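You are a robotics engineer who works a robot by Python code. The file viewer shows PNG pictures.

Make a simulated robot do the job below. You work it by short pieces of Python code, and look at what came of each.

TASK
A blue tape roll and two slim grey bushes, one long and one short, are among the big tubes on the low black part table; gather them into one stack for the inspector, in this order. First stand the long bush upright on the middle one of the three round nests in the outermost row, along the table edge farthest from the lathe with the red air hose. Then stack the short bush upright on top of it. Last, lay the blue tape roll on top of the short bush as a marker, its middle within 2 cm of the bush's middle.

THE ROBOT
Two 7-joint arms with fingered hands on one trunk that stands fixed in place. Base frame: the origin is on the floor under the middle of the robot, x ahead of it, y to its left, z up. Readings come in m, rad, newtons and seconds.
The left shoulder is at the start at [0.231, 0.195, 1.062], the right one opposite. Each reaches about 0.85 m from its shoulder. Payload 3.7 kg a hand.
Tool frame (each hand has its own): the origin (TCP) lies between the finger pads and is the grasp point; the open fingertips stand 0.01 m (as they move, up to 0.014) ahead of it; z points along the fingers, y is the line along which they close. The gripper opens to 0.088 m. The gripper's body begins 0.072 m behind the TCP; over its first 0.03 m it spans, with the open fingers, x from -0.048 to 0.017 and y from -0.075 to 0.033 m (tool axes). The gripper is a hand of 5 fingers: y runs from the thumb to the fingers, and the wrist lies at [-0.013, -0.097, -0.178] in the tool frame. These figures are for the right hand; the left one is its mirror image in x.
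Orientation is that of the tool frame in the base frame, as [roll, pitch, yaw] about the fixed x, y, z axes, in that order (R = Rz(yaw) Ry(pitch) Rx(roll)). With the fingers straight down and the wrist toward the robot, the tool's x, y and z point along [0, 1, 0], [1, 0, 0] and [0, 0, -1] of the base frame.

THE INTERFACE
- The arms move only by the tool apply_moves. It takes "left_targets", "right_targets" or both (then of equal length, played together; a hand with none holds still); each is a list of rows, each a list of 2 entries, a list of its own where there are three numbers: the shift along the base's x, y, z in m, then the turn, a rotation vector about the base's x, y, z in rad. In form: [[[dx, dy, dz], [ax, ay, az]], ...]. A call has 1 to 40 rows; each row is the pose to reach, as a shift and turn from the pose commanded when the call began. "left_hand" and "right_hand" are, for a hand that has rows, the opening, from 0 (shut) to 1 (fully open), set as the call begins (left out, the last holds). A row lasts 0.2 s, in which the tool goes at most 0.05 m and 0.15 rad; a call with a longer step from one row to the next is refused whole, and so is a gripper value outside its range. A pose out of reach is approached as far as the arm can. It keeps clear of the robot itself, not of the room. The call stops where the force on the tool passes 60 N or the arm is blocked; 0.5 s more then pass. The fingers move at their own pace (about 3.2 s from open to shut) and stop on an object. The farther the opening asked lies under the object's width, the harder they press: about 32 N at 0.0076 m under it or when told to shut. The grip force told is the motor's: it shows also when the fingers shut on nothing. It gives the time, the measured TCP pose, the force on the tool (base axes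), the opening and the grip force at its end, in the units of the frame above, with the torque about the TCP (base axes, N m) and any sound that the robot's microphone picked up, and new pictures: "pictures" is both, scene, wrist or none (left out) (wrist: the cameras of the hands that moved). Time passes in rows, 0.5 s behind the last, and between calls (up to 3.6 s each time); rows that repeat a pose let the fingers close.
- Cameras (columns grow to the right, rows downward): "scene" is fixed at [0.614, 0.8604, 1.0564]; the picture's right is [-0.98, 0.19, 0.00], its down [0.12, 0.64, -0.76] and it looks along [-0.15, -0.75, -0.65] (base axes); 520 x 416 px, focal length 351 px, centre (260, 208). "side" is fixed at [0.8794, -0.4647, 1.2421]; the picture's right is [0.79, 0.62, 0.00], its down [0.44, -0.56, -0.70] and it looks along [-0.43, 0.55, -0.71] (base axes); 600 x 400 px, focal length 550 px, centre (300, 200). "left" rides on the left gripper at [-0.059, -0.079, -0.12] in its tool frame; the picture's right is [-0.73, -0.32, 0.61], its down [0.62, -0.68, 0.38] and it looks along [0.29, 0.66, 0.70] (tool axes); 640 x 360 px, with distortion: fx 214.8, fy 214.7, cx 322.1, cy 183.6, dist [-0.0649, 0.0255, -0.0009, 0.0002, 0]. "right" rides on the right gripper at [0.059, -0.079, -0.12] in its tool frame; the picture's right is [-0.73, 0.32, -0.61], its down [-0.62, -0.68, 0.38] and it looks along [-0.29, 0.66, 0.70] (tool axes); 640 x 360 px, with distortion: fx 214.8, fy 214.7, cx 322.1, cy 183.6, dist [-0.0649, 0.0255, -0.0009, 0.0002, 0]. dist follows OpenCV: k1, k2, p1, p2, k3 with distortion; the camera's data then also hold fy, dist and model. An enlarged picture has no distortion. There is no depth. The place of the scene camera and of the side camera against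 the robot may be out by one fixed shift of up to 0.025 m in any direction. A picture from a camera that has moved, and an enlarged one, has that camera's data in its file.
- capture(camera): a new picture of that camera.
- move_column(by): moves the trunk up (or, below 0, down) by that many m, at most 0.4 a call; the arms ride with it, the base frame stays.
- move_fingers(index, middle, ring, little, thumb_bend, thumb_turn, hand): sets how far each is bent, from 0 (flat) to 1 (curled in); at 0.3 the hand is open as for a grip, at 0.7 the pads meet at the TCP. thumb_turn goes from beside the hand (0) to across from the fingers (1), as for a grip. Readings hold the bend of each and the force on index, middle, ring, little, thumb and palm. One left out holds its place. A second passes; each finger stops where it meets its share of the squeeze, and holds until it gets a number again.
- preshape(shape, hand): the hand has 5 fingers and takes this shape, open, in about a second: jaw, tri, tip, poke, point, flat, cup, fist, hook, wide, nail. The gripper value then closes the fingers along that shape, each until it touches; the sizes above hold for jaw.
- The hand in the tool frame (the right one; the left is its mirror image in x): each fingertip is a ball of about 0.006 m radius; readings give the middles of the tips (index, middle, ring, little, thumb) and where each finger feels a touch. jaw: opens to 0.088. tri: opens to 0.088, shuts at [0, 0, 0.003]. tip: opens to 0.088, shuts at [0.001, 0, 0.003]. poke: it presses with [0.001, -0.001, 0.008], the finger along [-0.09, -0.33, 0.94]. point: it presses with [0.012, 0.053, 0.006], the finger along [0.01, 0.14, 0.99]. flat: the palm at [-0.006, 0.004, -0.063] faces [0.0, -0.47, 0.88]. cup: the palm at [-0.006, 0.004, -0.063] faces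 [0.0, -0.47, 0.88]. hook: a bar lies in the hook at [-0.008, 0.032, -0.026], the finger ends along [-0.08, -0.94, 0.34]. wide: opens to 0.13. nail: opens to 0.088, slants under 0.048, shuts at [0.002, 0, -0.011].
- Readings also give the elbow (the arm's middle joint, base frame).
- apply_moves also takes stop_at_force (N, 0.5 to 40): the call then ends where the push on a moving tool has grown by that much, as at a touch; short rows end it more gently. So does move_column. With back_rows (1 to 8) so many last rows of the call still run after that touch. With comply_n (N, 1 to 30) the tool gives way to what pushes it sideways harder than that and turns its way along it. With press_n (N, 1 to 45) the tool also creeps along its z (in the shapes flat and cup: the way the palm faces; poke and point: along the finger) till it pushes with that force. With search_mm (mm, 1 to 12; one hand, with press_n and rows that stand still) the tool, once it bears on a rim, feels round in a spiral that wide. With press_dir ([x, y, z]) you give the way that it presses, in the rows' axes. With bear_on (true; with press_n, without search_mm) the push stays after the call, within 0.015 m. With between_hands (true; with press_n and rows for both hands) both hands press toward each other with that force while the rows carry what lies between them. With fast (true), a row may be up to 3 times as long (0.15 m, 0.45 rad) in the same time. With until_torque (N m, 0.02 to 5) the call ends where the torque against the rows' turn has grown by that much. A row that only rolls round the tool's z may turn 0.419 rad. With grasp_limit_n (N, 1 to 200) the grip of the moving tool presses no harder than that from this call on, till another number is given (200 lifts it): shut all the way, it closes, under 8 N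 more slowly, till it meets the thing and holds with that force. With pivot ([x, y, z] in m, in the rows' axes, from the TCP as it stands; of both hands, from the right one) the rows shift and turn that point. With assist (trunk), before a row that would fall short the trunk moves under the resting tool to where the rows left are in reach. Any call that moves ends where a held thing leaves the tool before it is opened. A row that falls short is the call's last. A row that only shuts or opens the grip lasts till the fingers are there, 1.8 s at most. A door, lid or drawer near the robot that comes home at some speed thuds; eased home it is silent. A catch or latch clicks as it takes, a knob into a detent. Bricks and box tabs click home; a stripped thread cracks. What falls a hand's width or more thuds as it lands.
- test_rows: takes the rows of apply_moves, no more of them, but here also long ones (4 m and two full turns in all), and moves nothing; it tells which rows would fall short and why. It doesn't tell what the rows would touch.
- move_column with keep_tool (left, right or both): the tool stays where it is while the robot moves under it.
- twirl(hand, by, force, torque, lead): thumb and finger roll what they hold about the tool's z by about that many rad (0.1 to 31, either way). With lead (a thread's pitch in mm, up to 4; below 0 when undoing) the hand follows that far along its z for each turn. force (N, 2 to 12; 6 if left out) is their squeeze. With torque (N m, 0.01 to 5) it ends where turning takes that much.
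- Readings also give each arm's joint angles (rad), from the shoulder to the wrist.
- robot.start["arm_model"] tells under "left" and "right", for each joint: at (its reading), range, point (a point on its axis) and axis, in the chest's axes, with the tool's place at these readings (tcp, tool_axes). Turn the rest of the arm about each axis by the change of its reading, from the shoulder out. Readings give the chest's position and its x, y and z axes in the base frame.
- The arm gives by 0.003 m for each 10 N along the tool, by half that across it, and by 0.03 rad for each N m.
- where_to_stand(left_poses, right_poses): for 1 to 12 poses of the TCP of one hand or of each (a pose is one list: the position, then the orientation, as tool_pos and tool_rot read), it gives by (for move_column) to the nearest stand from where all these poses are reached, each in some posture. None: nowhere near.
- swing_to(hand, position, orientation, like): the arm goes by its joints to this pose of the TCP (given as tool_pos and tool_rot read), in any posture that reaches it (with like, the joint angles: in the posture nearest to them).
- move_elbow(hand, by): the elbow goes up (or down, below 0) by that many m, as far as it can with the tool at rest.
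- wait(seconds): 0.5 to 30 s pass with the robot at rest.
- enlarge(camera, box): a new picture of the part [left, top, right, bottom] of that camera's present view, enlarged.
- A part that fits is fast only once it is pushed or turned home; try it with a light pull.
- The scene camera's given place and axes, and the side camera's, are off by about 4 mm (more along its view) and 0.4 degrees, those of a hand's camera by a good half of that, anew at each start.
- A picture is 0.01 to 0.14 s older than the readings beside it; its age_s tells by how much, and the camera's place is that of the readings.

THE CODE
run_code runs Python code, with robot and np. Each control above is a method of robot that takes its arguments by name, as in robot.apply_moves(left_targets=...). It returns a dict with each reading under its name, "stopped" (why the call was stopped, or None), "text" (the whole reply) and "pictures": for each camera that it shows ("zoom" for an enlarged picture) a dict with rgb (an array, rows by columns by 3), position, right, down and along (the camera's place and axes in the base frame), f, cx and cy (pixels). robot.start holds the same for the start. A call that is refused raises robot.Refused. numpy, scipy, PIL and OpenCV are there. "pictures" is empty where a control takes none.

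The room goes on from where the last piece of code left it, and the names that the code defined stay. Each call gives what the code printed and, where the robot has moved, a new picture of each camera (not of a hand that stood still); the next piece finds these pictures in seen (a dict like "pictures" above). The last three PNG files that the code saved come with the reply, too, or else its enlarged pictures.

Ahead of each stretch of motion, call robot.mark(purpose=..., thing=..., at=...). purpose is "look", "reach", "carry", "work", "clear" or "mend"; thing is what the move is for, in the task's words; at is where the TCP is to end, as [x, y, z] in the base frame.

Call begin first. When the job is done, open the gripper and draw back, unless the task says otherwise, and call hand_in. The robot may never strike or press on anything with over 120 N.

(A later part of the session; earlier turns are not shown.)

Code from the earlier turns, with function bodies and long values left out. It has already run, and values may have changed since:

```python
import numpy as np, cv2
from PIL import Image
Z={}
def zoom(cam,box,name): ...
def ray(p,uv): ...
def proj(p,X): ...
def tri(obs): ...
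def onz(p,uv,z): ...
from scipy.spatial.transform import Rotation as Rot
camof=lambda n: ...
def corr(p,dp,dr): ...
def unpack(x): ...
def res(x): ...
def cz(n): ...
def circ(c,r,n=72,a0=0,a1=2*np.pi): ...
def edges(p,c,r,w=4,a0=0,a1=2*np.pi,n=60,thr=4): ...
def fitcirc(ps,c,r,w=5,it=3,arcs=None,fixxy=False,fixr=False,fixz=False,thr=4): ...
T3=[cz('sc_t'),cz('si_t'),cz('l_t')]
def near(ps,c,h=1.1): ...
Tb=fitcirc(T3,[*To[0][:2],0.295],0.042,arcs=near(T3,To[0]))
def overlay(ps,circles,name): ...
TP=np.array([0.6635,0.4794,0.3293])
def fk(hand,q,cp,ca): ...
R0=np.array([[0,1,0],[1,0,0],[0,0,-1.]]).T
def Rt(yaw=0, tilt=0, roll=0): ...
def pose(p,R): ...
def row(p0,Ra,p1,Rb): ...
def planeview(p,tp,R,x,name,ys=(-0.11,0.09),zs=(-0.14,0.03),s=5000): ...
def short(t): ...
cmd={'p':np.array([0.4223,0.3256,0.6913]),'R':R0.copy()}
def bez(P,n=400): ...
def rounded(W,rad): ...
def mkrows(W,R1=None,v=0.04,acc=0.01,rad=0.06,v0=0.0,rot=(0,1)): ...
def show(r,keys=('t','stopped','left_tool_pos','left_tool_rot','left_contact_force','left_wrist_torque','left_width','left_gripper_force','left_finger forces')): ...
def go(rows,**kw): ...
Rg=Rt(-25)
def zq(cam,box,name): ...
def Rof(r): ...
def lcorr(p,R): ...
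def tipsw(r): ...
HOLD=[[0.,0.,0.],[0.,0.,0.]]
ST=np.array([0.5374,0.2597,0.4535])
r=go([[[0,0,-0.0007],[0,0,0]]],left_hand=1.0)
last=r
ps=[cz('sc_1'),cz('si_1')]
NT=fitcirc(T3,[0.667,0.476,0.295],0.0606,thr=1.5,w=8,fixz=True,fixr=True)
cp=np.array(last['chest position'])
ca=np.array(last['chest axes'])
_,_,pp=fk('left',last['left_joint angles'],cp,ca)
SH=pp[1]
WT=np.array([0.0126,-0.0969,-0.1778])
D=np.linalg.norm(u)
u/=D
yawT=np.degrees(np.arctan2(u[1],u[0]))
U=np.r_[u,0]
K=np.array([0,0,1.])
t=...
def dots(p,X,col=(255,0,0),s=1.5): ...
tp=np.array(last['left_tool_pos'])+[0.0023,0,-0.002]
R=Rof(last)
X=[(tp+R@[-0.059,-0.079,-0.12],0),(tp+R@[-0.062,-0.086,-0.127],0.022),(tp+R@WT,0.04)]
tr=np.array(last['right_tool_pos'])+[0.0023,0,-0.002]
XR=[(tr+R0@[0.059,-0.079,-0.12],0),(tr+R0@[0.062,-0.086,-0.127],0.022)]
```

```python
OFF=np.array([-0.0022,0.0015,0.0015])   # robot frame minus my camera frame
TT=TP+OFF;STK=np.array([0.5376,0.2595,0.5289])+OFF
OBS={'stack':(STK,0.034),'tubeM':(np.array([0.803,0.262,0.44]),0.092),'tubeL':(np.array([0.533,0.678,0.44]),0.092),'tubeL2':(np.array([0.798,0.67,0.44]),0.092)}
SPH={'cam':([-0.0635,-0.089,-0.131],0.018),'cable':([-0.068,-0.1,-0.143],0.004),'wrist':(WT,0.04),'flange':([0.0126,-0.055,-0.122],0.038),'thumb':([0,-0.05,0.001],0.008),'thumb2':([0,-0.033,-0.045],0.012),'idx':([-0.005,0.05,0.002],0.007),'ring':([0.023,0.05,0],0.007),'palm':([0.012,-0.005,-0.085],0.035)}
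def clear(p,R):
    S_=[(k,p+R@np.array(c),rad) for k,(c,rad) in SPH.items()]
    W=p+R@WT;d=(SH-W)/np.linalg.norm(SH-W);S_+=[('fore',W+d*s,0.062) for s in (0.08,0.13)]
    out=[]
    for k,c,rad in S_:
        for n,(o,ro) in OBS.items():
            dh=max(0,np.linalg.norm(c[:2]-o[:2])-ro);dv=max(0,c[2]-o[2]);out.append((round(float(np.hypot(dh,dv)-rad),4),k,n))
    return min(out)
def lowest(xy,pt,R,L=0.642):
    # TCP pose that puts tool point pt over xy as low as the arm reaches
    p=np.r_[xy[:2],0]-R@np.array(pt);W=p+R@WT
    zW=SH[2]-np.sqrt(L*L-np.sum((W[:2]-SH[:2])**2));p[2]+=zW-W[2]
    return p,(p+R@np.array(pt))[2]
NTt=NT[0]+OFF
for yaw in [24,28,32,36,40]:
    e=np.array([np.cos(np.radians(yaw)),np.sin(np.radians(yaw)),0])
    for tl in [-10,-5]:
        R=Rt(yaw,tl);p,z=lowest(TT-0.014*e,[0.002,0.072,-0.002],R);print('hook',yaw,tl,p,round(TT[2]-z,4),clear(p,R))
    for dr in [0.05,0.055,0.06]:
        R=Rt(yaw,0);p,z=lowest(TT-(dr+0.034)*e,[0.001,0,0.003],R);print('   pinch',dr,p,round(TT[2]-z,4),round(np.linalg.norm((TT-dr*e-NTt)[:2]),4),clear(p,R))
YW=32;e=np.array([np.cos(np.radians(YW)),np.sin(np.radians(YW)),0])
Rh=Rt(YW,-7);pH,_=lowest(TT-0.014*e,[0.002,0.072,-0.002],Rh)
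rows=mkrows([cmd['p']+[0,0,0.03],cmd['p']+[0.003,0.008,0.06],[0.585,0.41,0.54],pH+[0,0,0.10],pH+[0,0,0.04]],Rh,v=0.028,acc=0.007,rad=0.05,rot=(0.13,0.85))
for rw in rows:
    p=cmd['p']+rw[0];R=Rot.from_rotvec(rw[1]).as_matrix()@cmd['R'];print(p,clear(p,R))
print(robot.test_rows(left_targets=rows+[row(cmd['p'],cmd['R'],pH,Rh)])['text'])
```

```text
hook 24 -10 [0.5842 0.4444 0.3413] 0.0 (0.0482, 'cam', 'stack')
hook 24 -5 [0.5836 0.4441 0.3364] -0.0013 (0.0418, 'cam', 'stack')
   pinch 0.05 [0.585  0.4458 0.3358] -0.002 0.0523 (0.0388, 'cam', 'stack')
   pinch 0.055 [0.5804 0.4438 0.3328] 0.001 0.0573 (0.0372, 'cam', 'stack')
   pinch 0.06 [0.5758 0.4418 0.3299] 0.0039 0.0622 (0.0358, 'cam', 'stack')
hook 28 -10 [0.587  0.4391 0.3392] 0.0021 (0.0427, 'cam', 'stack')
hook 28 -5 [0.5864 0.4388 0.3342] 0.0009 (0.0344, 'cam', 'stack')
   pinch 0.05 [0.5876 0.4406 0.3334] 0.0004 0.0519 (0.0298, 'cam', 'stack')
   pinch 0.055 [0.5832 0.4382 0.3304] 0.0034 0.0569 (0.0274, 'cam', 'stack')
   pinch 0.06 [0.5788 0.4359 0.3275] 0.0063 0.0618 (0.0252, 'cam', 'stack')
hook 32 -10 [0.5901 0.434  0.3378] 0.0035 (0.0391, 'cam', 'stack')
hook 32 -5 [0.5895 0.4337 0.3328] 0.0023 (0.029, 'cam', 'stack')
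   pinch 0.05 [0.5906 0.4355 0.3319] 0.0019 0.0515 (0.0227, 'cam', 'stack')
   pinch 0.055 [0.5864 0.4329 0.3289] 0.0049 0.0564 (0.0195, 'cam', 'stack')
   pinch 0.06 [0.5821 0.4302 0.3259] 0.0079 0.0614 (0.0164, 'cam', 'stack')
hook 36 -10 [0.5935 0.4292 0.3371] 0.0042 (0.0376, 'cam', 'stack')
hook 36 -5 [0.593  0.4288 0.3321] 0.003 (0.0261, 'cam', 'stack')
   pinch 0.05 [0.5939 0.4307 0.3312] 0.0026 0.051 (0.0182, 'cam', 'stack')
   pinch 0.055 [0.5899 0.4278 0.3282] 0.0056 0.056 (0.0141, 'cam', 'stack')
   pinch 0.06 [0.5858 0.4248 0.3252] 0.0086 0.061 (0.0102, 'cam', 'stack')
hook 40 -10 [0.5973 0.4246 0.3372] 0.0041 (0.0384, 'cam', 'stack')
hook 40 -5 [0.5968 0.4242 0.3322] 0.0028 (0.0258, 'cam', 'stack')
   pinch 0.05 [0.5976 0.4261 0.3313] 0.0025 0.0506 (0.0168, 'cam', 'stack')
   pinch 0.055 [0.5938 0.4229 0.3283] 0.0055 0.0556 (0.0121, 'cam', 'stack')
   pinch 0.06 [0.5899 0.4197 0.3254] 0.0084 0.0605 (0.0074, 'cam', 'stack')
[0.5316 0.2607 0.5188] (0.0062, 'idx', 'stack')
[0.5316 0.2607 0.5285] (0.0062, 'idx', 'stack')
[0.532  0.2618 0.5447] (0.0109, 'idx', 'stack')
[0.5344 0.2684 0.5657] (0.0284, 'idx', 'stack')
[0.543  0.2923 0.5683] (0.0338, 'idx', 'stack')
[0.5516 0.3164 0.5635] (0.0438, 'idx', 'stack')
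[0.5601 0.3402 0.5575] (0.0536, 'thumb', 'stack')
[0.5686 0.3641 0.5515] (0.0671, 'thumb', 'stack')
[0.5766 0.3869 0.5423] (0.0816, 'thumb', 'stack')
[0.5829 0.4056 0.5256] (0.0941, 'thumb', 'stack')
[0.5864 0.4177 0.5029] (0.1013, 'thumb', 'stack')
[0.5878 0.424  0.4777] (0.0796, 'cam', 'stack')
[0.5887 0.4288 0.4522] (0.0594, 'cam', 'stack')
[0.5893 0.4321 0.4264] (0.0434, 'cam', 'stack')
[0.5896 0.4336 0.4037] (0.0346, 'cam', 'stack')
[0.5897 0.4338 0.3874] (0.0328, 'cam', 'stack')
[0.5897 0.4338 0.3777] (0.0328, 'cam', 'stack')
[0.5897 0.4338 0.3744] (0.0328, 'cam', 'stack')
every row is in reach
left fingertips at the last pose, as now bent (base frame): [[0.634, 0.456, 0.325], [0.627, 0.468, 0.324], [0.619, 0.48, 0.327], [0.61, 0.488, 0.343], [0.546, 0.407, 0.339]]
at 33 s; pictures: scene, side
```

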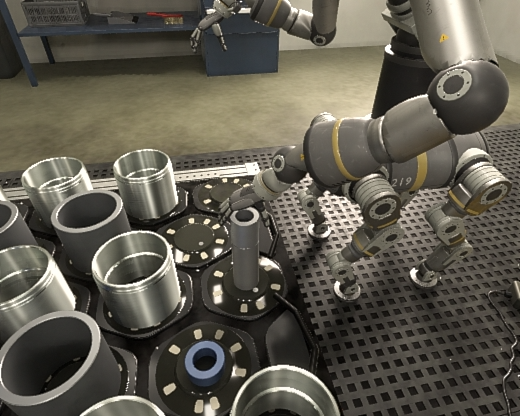

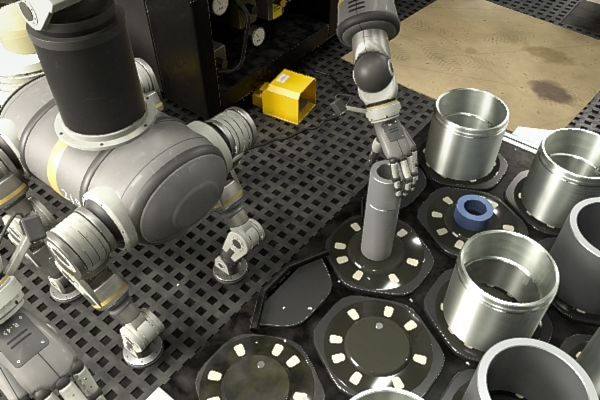

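```python
YW=33;e=np.array([np.cos(np.radians(YW)),np.sin(np.radians(YW)),0])
Rh=Rt(YW,-8);pH,_=lowest(TT-0.014*e,[0.002,0.072,-0.002],Rh)
rows=mkrows([cmd['p']+[0,0,0.03],cmd['p']+[0.003,0.008,0.06],[0.585,0.41,0.54],pH+[0,0,0.10],pH+[0,0,0.04]],Rh,v=0.028,acc=0.007,rad=0.05,rot=(0.13,0.85))
robot.mark(purpose='reach',thing='blue tape roll',at=[float(x) for x in pH])
r=go(rows);show(r);print(r['left_joint angles'],cmd['p'])
if r['stopped'] is None:
    r=robot.preshape(shape='tri',hand='left');print(r['left_bend'],r['left_fingertips'],r['left_width'])
    r=robot.move_fingers(index=0.05,middle=0.15,hand='left');print(r['left_bend'],r['left_fingertips']);print(tipsw(r))
def views(r,circles,name='o.png'):
    a=zq('left',[230,110,450,330],'l_1');zq('scene',[165,290,285,395],'sc_1');zq('side',[390,145,510,240],'si_1')
    overlay([a,cz('sc_1'),cz('si_1')],circles+[(t-OFF,0.0004) for t in tipsw(r)],name)
views(r,[(TP,0.026)])
```

```text
{'t': 37.1, 'stopped': None, 'left_tool_pos': [0.5912, 0.4324, 0.3742], 'left_tool_rot': [-3.003, 0.001, 2.141], 'left_contact_force': [0.1, 0.1, 0.2], 'left_wrist_torque': [0.01, 0.0, -0.02], 'left_width': 0.0822, 'left_gripper_force': 0.0, 'left_finger forces': [0.0, 0.0, 0.1, 0.0, 0.0, 0.0]}
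[0.916, 0.653, -0.796, 0.822, 0.293, -0.431, 1.154] [0.5906 0.4326 0.3752]
[0.31, 0.3, 0.93, 0.92, 0.34, 0.97] [[-0.0069, 0.0483, 0.003], [0.0072, 0.0496, 0.0026], [0.0211, -0.0061, -0.0443], [0.0313, -0.0088, -0.0464], [0.0002, -0.0503, 0.0009]] 0.0819
[0.11, 0.15, 0.95, 0.95, 0.34, 0.97] [[-0.0081, 0.0692, -0.009], [0.0099, 0.0713, -0.0022], [0.0203, -0.0061, -0.0463], [0.0303, -0.0071, -0.0498], [0.0002, -0.0503, 0.0009]]
[[0.6542 0.4637 0.3739]
 [0.6454 0.4794 0.3668]
 [0.5804 0.45   0.4212]
 [0.5745 0.4581 0.4248]
 [0.549  0.4058 0.3806]]
at 39 s; pictures: scene, left, side, o.png
```

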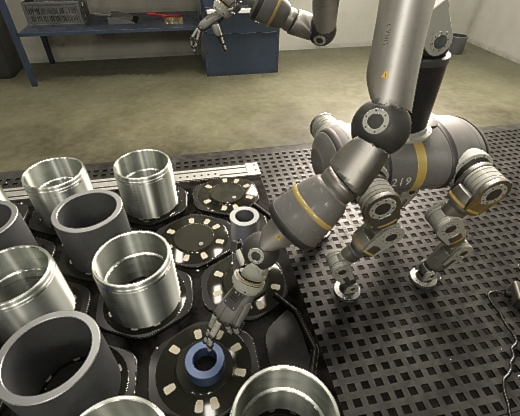

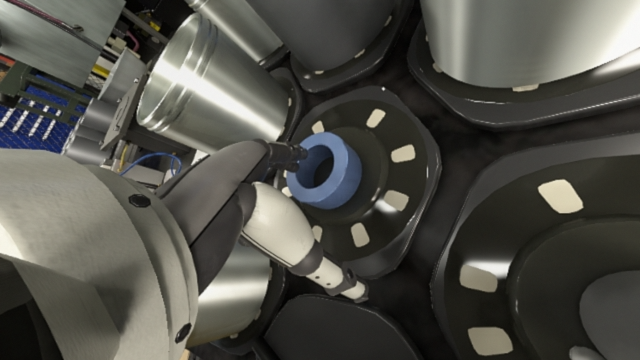

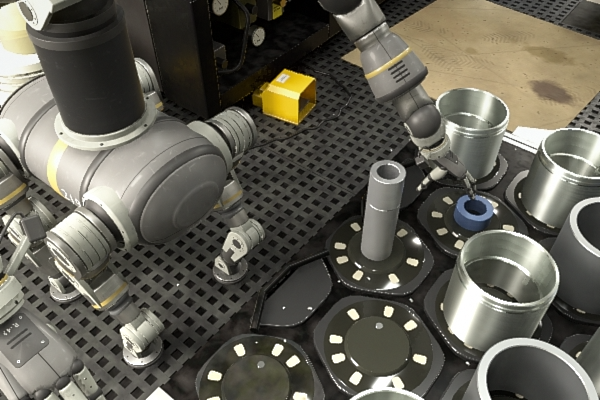

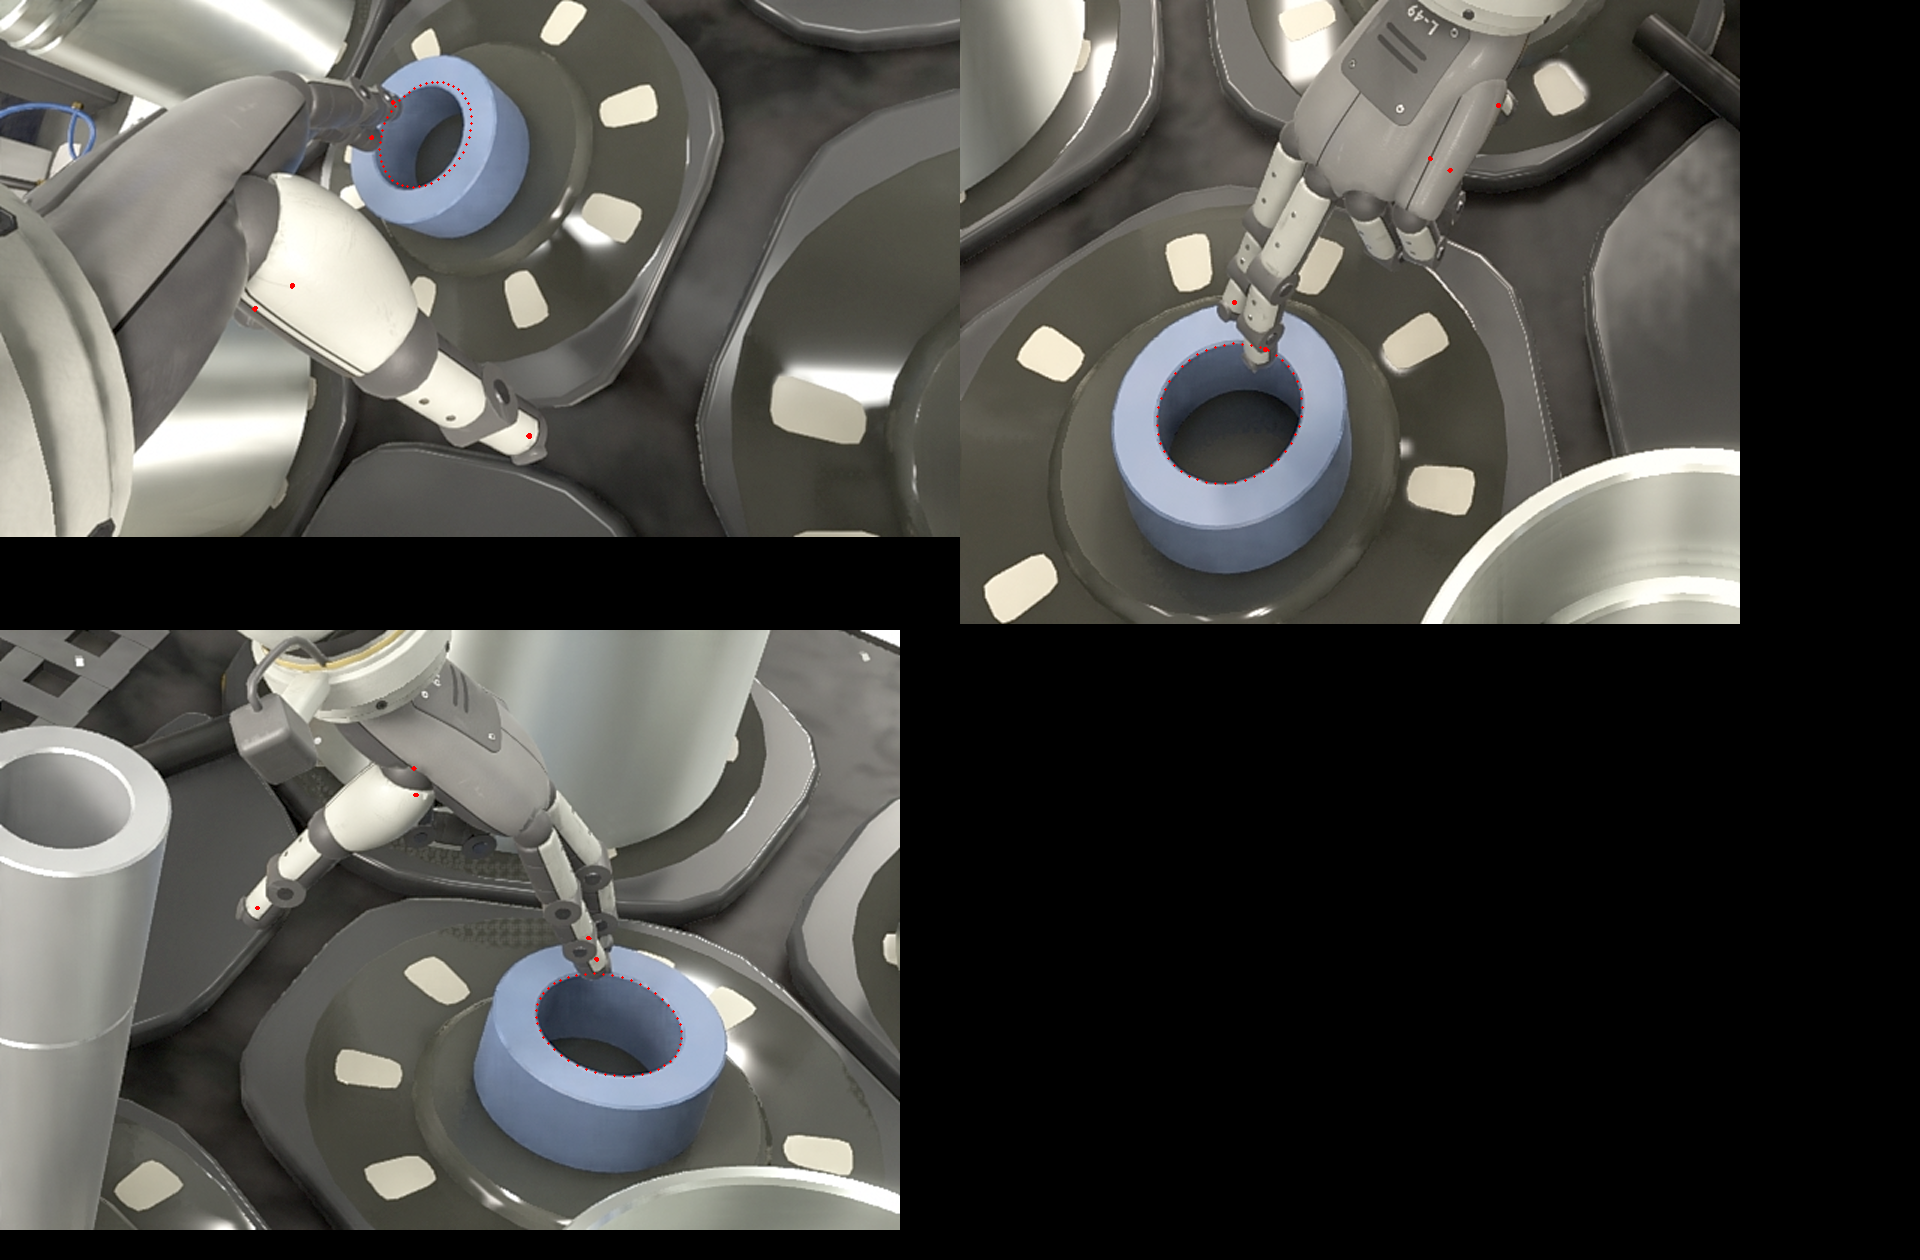

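```python
print(fitcirc([Z['l_1']],TT,0.042,w=6,fixr=True),fitcirc([Z['l_1']],TT,0.026,w=6,fixz=True),fitcirc([lcorr(Z['l_1'],Rof(r))],TT,0.026,w=6,fixz=True))
pH,zt=lowest(TT-0.014*e,[0.001,0.0713,-0.0022],Rh);print(pH,zt)
robot.mark(purpose='reach',thing='blue tape roll',at=[float(x) for x in pH])
d=pH-cmd['p']
r=go([[[float(x) for x in d*f],[0,0,0]] for f in [0.1,0.32,0.56,0.75,0.87,0.94,0.98,1.0]]);show(r);print(r['left_joint angles'],cmd['p']);print(tipsw(r))
print([l for l in r['text'].split('\n') if 'reach' in l or 'trunk' in l])
views(r,[(TP,0.026)])
```

```text
(array([0.6634, 0.4838, 0.328 ]), np.float64(0.04199999941099244), 0.1491102970080059, [60]) (array([0.6619, 0.4818, 0.3308]), np.float64(0.025554869093367318), 0.12707650246418684, [56]) (array([0.6611, 0.4809, 0.3308]), np.float64(0.025673587205182886), 0.15147828551341674, [56])
[0.5906 0.4338 0.3357] 0.3279459739715067
{'t': 41.5, 'stopped': None, 'left_tool_pos': [0.5897, 0.4334, 0.3357], 'left_tool_rot': [-3.003, 0.001, 2.143], 'left_contact_force': [0.6, -1.1, 0.7], 'left_wrist_torque': [0.0, 0.02, 0.01], 'left_width': 0.1116, 'left_gripper_force': 0.1, 'left_finger forces': [0.0, 0.0, 0.0, 0.0, 0.1, 0.0]}
[1.119, 0.41, -0.983, 0.192, 0.838, -0.112, 0.663] [0.5906 0.4338 0.3357]
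[[0.6594 0.4674 0.3389]
 [0.644  0.4801 0.328 ]
 [0.579  0.4507 0.3824]
 [0.5731 0.4588 0.386 ]
 [0.5476 0.4065 0.3418]]
['trunk travel left (down, up): [-0.088, 0.328]']
at 41 s; pictures: scene, left, side, o.png
```

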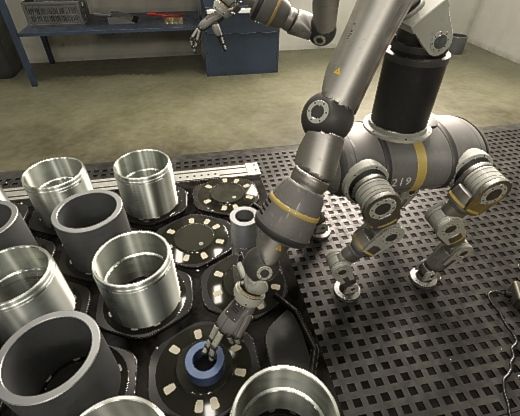

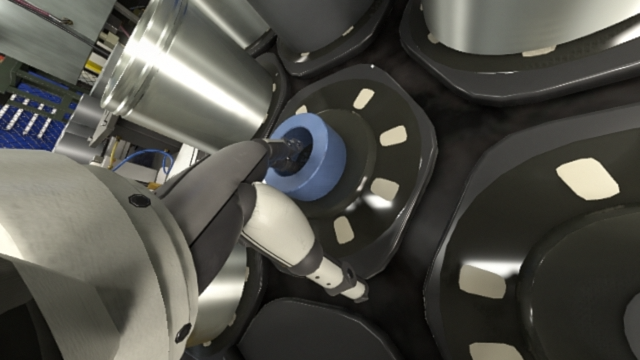

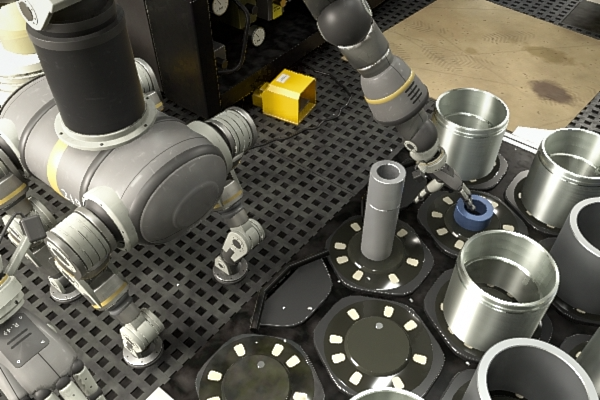

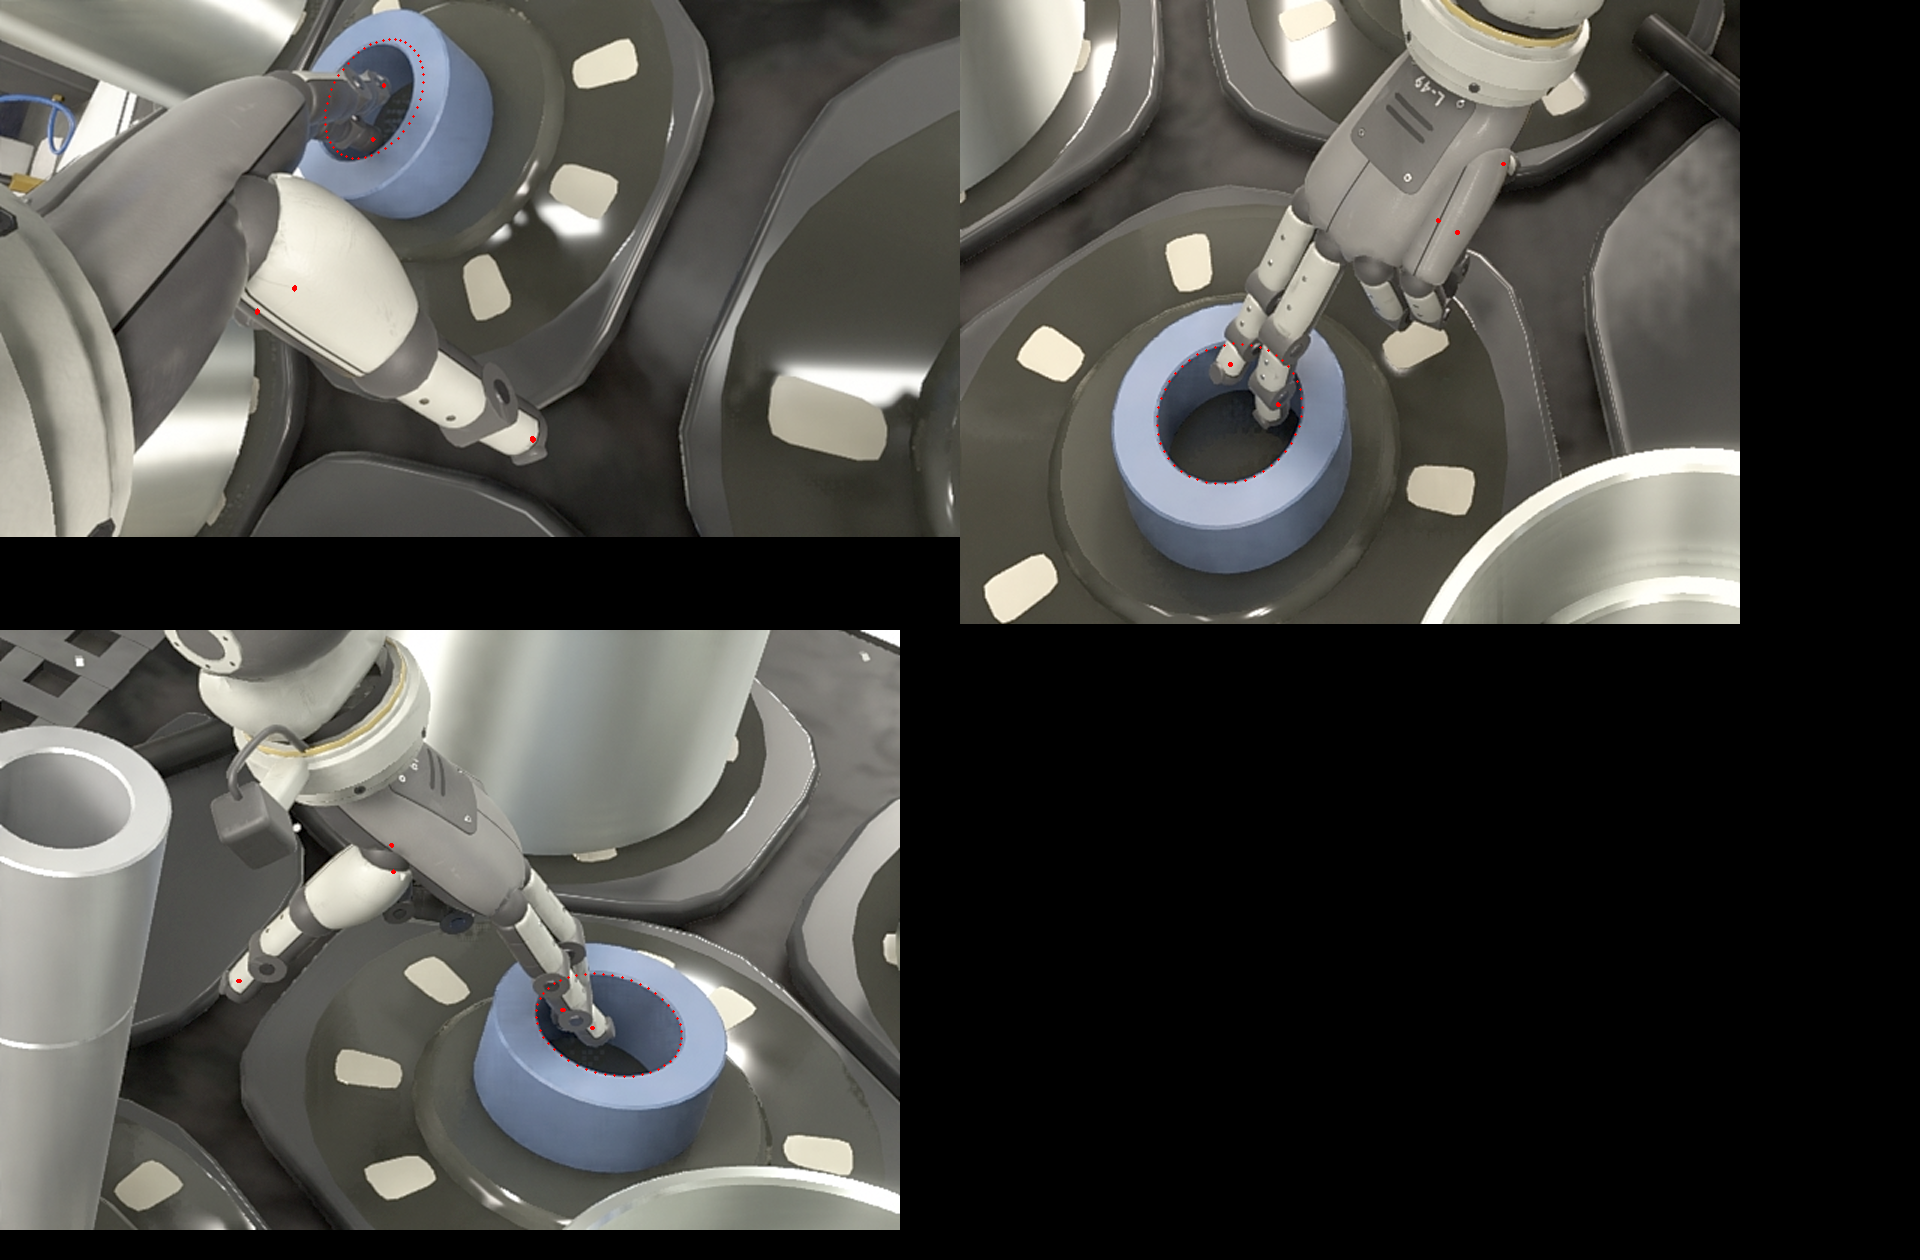

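```python
Rp=Rt(YW,0);pP,zt=lowest(TT-(0.055+0.034)*e,[0.0005,0,0.003],Rp);print(pP,zt,clear(pP,Rp))
rows=[]
for f in np.linspace(0,1,11)[1:]:
    R=Rt(YW,-8*(1-f));p,_=lowest(pH+(pP-pH)*f,[0,0,0],R);rows.append(row(cmd['p'],cmd['R'],p,R))
t=robot.test_rows(left_targets=rows)['text'];print(t)
if t.startswith('every'):
    robot.mark(purpose='work',thing='blue tape roll',at=[float(x) for x in pP])
    r=go(rows,left_hand=0.55,grasp_limit_n=14);print(r['text'].split('right_tool_pos')[0]);print(tipsw(r))
    views(r,[(TP-0.038*e,0.026)])
```

```text
[0.5869 0.432  0.3286] 0.32562709964649034 (0.0182, 'cam', 'stack')
every row is in reach
left fingertips at the last pose, as now bent (base frame): [[0.655, 0.465, 0.342], [0.641, 0.478, 0.33], [0.57, 0.446, 0.374], [0.565, 0.453, 0.378], [0.544, 0.404, 0.327]]
t: 43.9
left_tool_pos: [0.5863, 0.4313, 0.3273]
left_tool_rot: [3.142, -0.004, 2.143]
left_contact_force: [0.8, -0.3, 0.1]
left_wrist_torque: [-0.03, 0.02, -0.02]
left_width: 0.0478
left_gripper_force: 0.0
left_shape: tri
left_bend: [0.48, 0.48, 0.95, 0.96, 0.48, 1.0]
left_finger forces: [0.0, 0.1, 0.1, 0.0, 0.0, 0.0]
left_fingertips: [[-0.0069, 0.0298, 0.0026], [0.0069, 0.0295, 0.0022], [0.0213, -0.0057, -0.0464], [0.031, -0.007, -0.052], [0.0004, -0.0303, 0.003]]
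left_joint angles: [1.025, 0.278, 0.323, 0.209, -0.759, 0.007, 0.976]
left_elbow: [0.367, 0.2936, 0.7714]

[[0.6151 0.4416 0.3247]
 [0.6074 0.4531 0.3251]
 [0.5701 0.446  0.3738]
 [0.5638 0.4534 0.3794]
 [0.5606 0.4152 0.3243]]
at 44 s; pictures: scene, left, side, o.png
```

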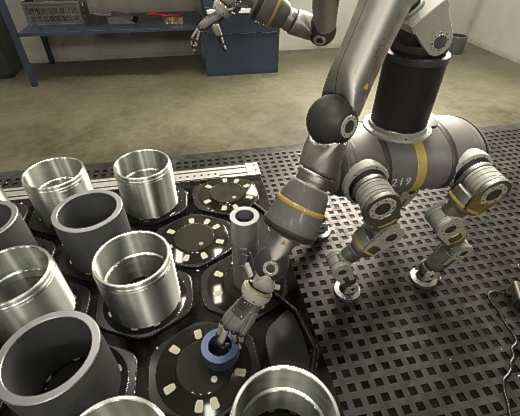

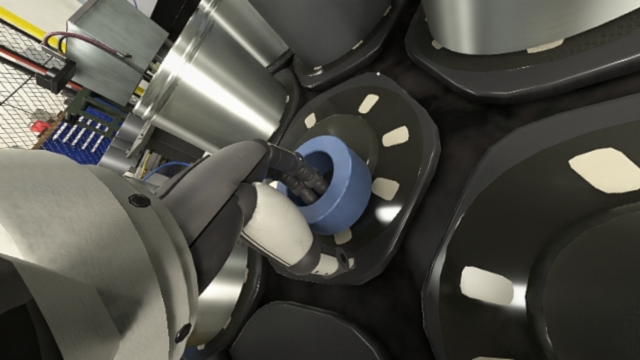

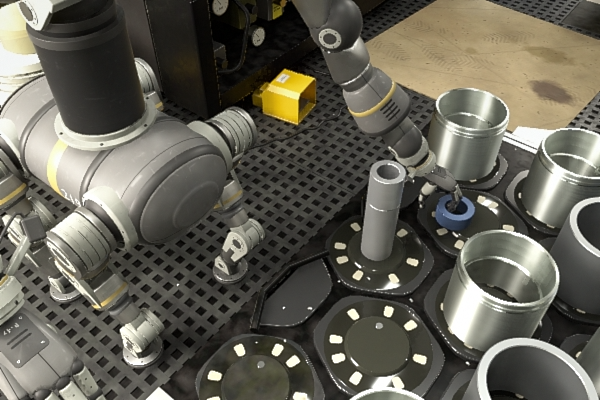

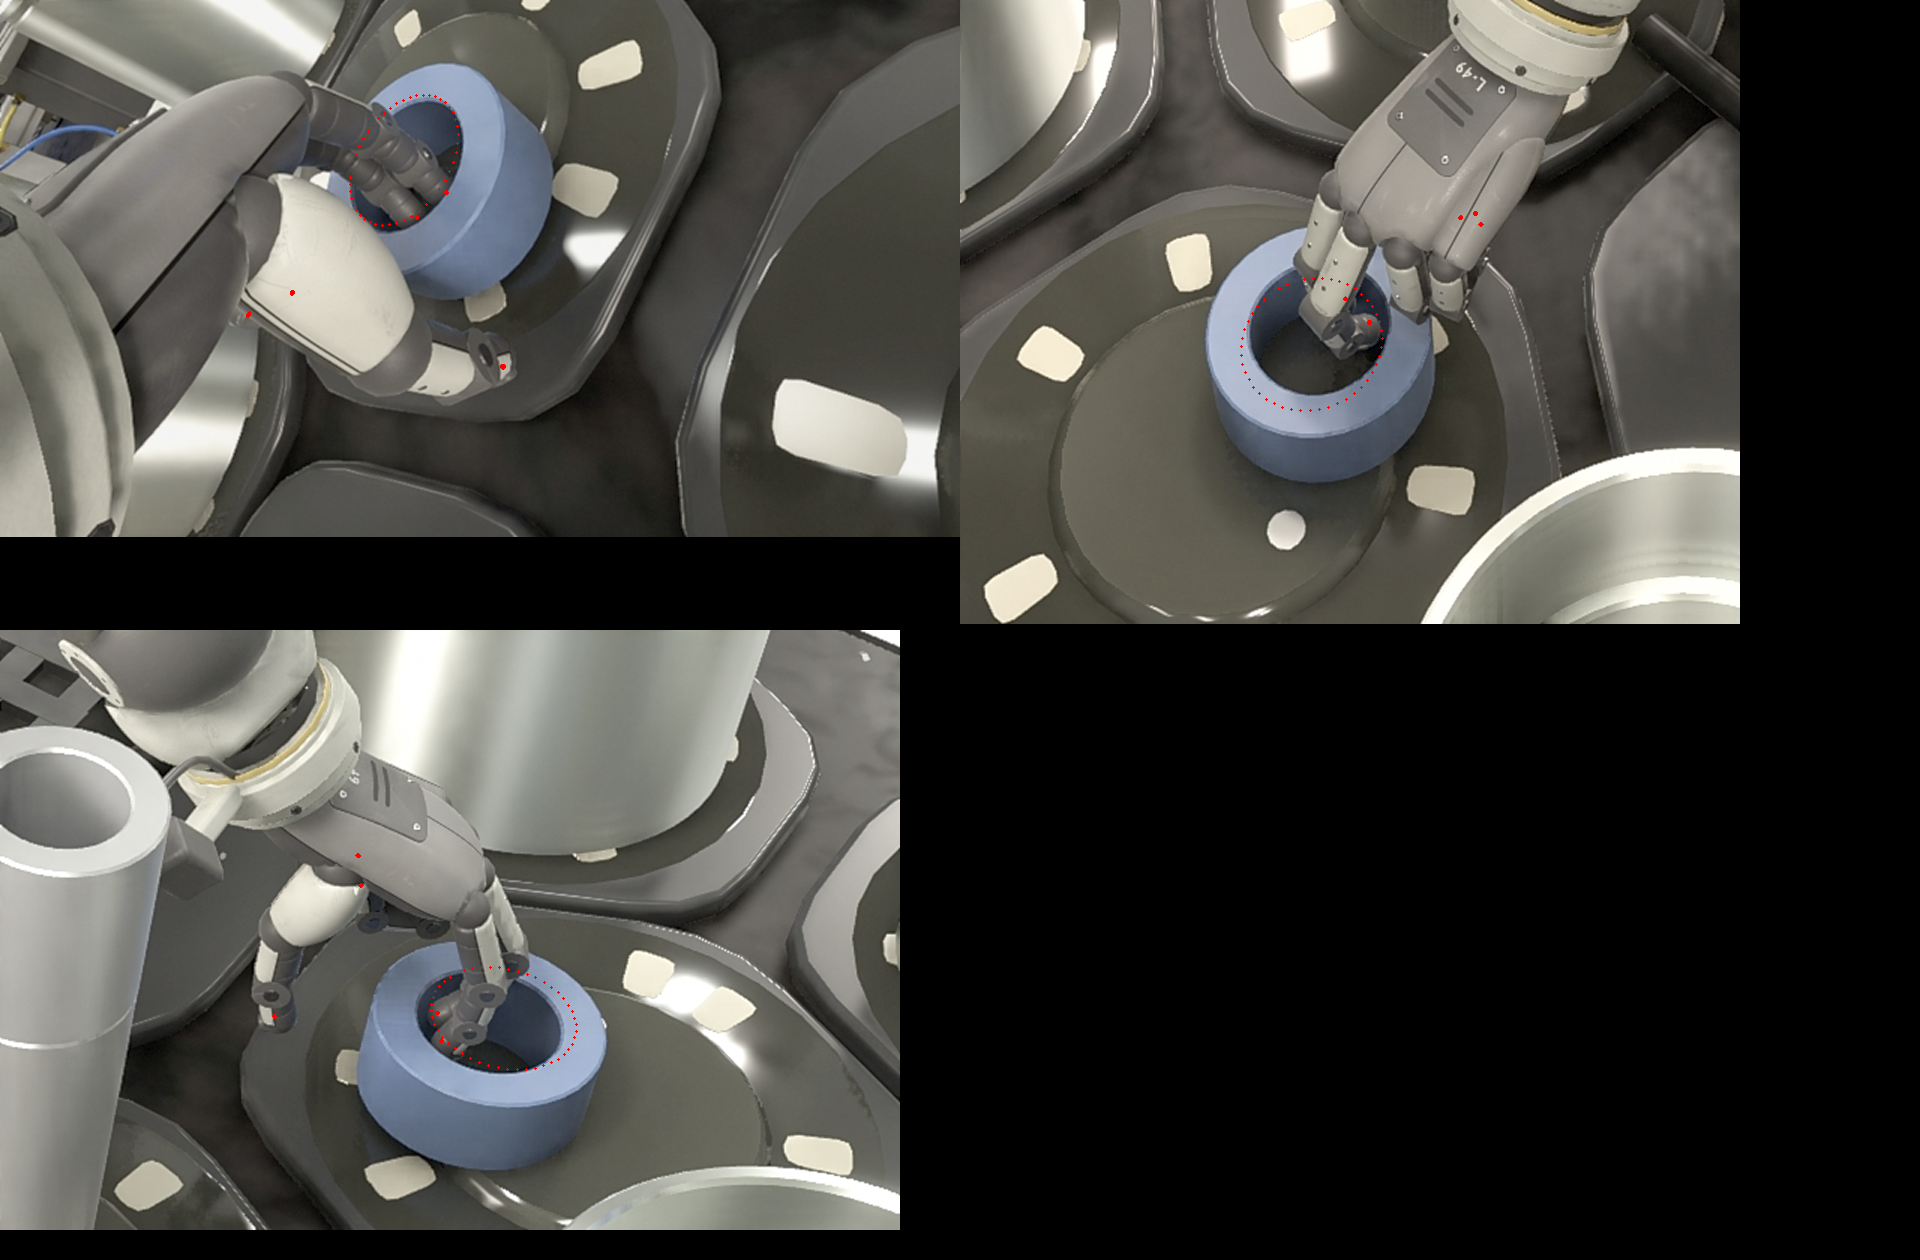

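```python
ps=[cz('sc_1'),cz('si_1')]
c0=tri([(ps[0],(240,219)),(ps[1],(326,262))])[0];print(c0)
f1=fitcirc(ps,c0,0.026,w=6,fixr=True);f2=fitcirc(ps,f1[0],0.042,w=4,fixr=True);print(f1,f2)
tp=np.array(r['left_tool_pos']);print('in tool',(f2[0]+OFF-tp)@Rof(r),'from plateau',np.linalg.norm((f2[0]-NT[0])[:2]))
for p in [Z['l_1'],lcorr(Z['l_1'],Rof(r))]:
    g=fitcirc([p],f2[0]+OFF,0.042,w=6,fixr=True);print(g,(g[0]-tp)@Rof(r))
_,_,pp=fk('left',r['left_joint angles'],np.array(r['chest position']),r['chest axes']);print(pp)
```

```text
[0.6283 0.4534 0.3288]
(array([0.6282, 0.4533, 0.3295]), np.float64(0.026000009026848965), 0.19626548421497816, [56, 59]) (array([0.6283, 0.4532, 0.3293]), np.float64(0.04199999718764322), 0.1372226799192175, [58, 58])
in tool [-0.0018  0.0461 -0.0035] from plateau 0.044885671575953655
(array([0.6288, 0.4567, 0.3287]), np.float64(0.041999999600611154), 0.13696909093118687, [43]) [-0.0017  0.0495 -0.0014]
(array([0.6277, 0.4554, 0.3292]), np.float64(0.04199999965560729), 0.15112785876596202, [43]) [-0.0022  0.0478 -0.0019]
[[0.2335 0.1254 1.0578]
 [0.2335 0.1954 1.0578]
 [0.2661 0.2228 0.9675]
 [0.368  0.2958 0.7689]
 [0.3937 0.3212 0.6727]
 [0.4978 0.3906 0.5054]
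 [0.5256 0.4087 0.4614]]
at 44 s; pictures: none, as the robot has not moved
```

```python
robot.mark(purpose='reach',thing='blue tape roll',at=[float(x) for x in pP])
r=go([HOLD]*2,left_hand=0.0,grasp_limit_n=14);print(r['text'].split('right_tool_pos')[0]);print(tipsw(r))
views(r,[(f2[0]-0.013*e,0.042)])
```

```text
t: 46.2
left_tool_pos: [0.5874, 0.4317, 0.3283]
left_tool_rot: [3.14, -0.004, 2.143]
left_contact_force: [0.1, -1.0, 1.4]
left_mean force: [0.0, 0.0, 0.27]
left_wrist_torque: [-0.02, -0.03, -0.07]
left_width: 0.0115
left_gripper_force: 13.9
left_shape: tri
left_bend: [0.67, 0.66, 0.99, 1.0, 0.62, 1.0]
left_finger forces: [6.4, 7.7, 0.1, 0.0, 12.8, 0.0]
left_fingertips: [[-0.0073, 0.0098, 0.0028], [0.0085, 0.0093, 0.0032], [0.0211, -0.0064, -0.0504], [0.0299, -0.0065, -0.0563], [0.0002, -0.0142, 0.0015]]
left_touch: [[-0.0076, 0.007, 0.0044], [0.0104, 0.0079, 0.0055], -, -, [0.0014, -0.0104, 0.0021]]
left_joint angles: [1.025, 0.278, 0.321, 0.213, -0.757, 0.007, 0.977]
left_elbow: [0.367, 0.2936, 0.7714]

[[0.5996 0.4309 0.3255]
 [0.5906 0.4439 0.3251]
 [0.5706 0.4458 0.3788]
 [0.5658 0.4531 0.3847]
 [0.5754 0.4242 0.3268]]
at 46 s; pictures: scene, left, side, o.png
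```

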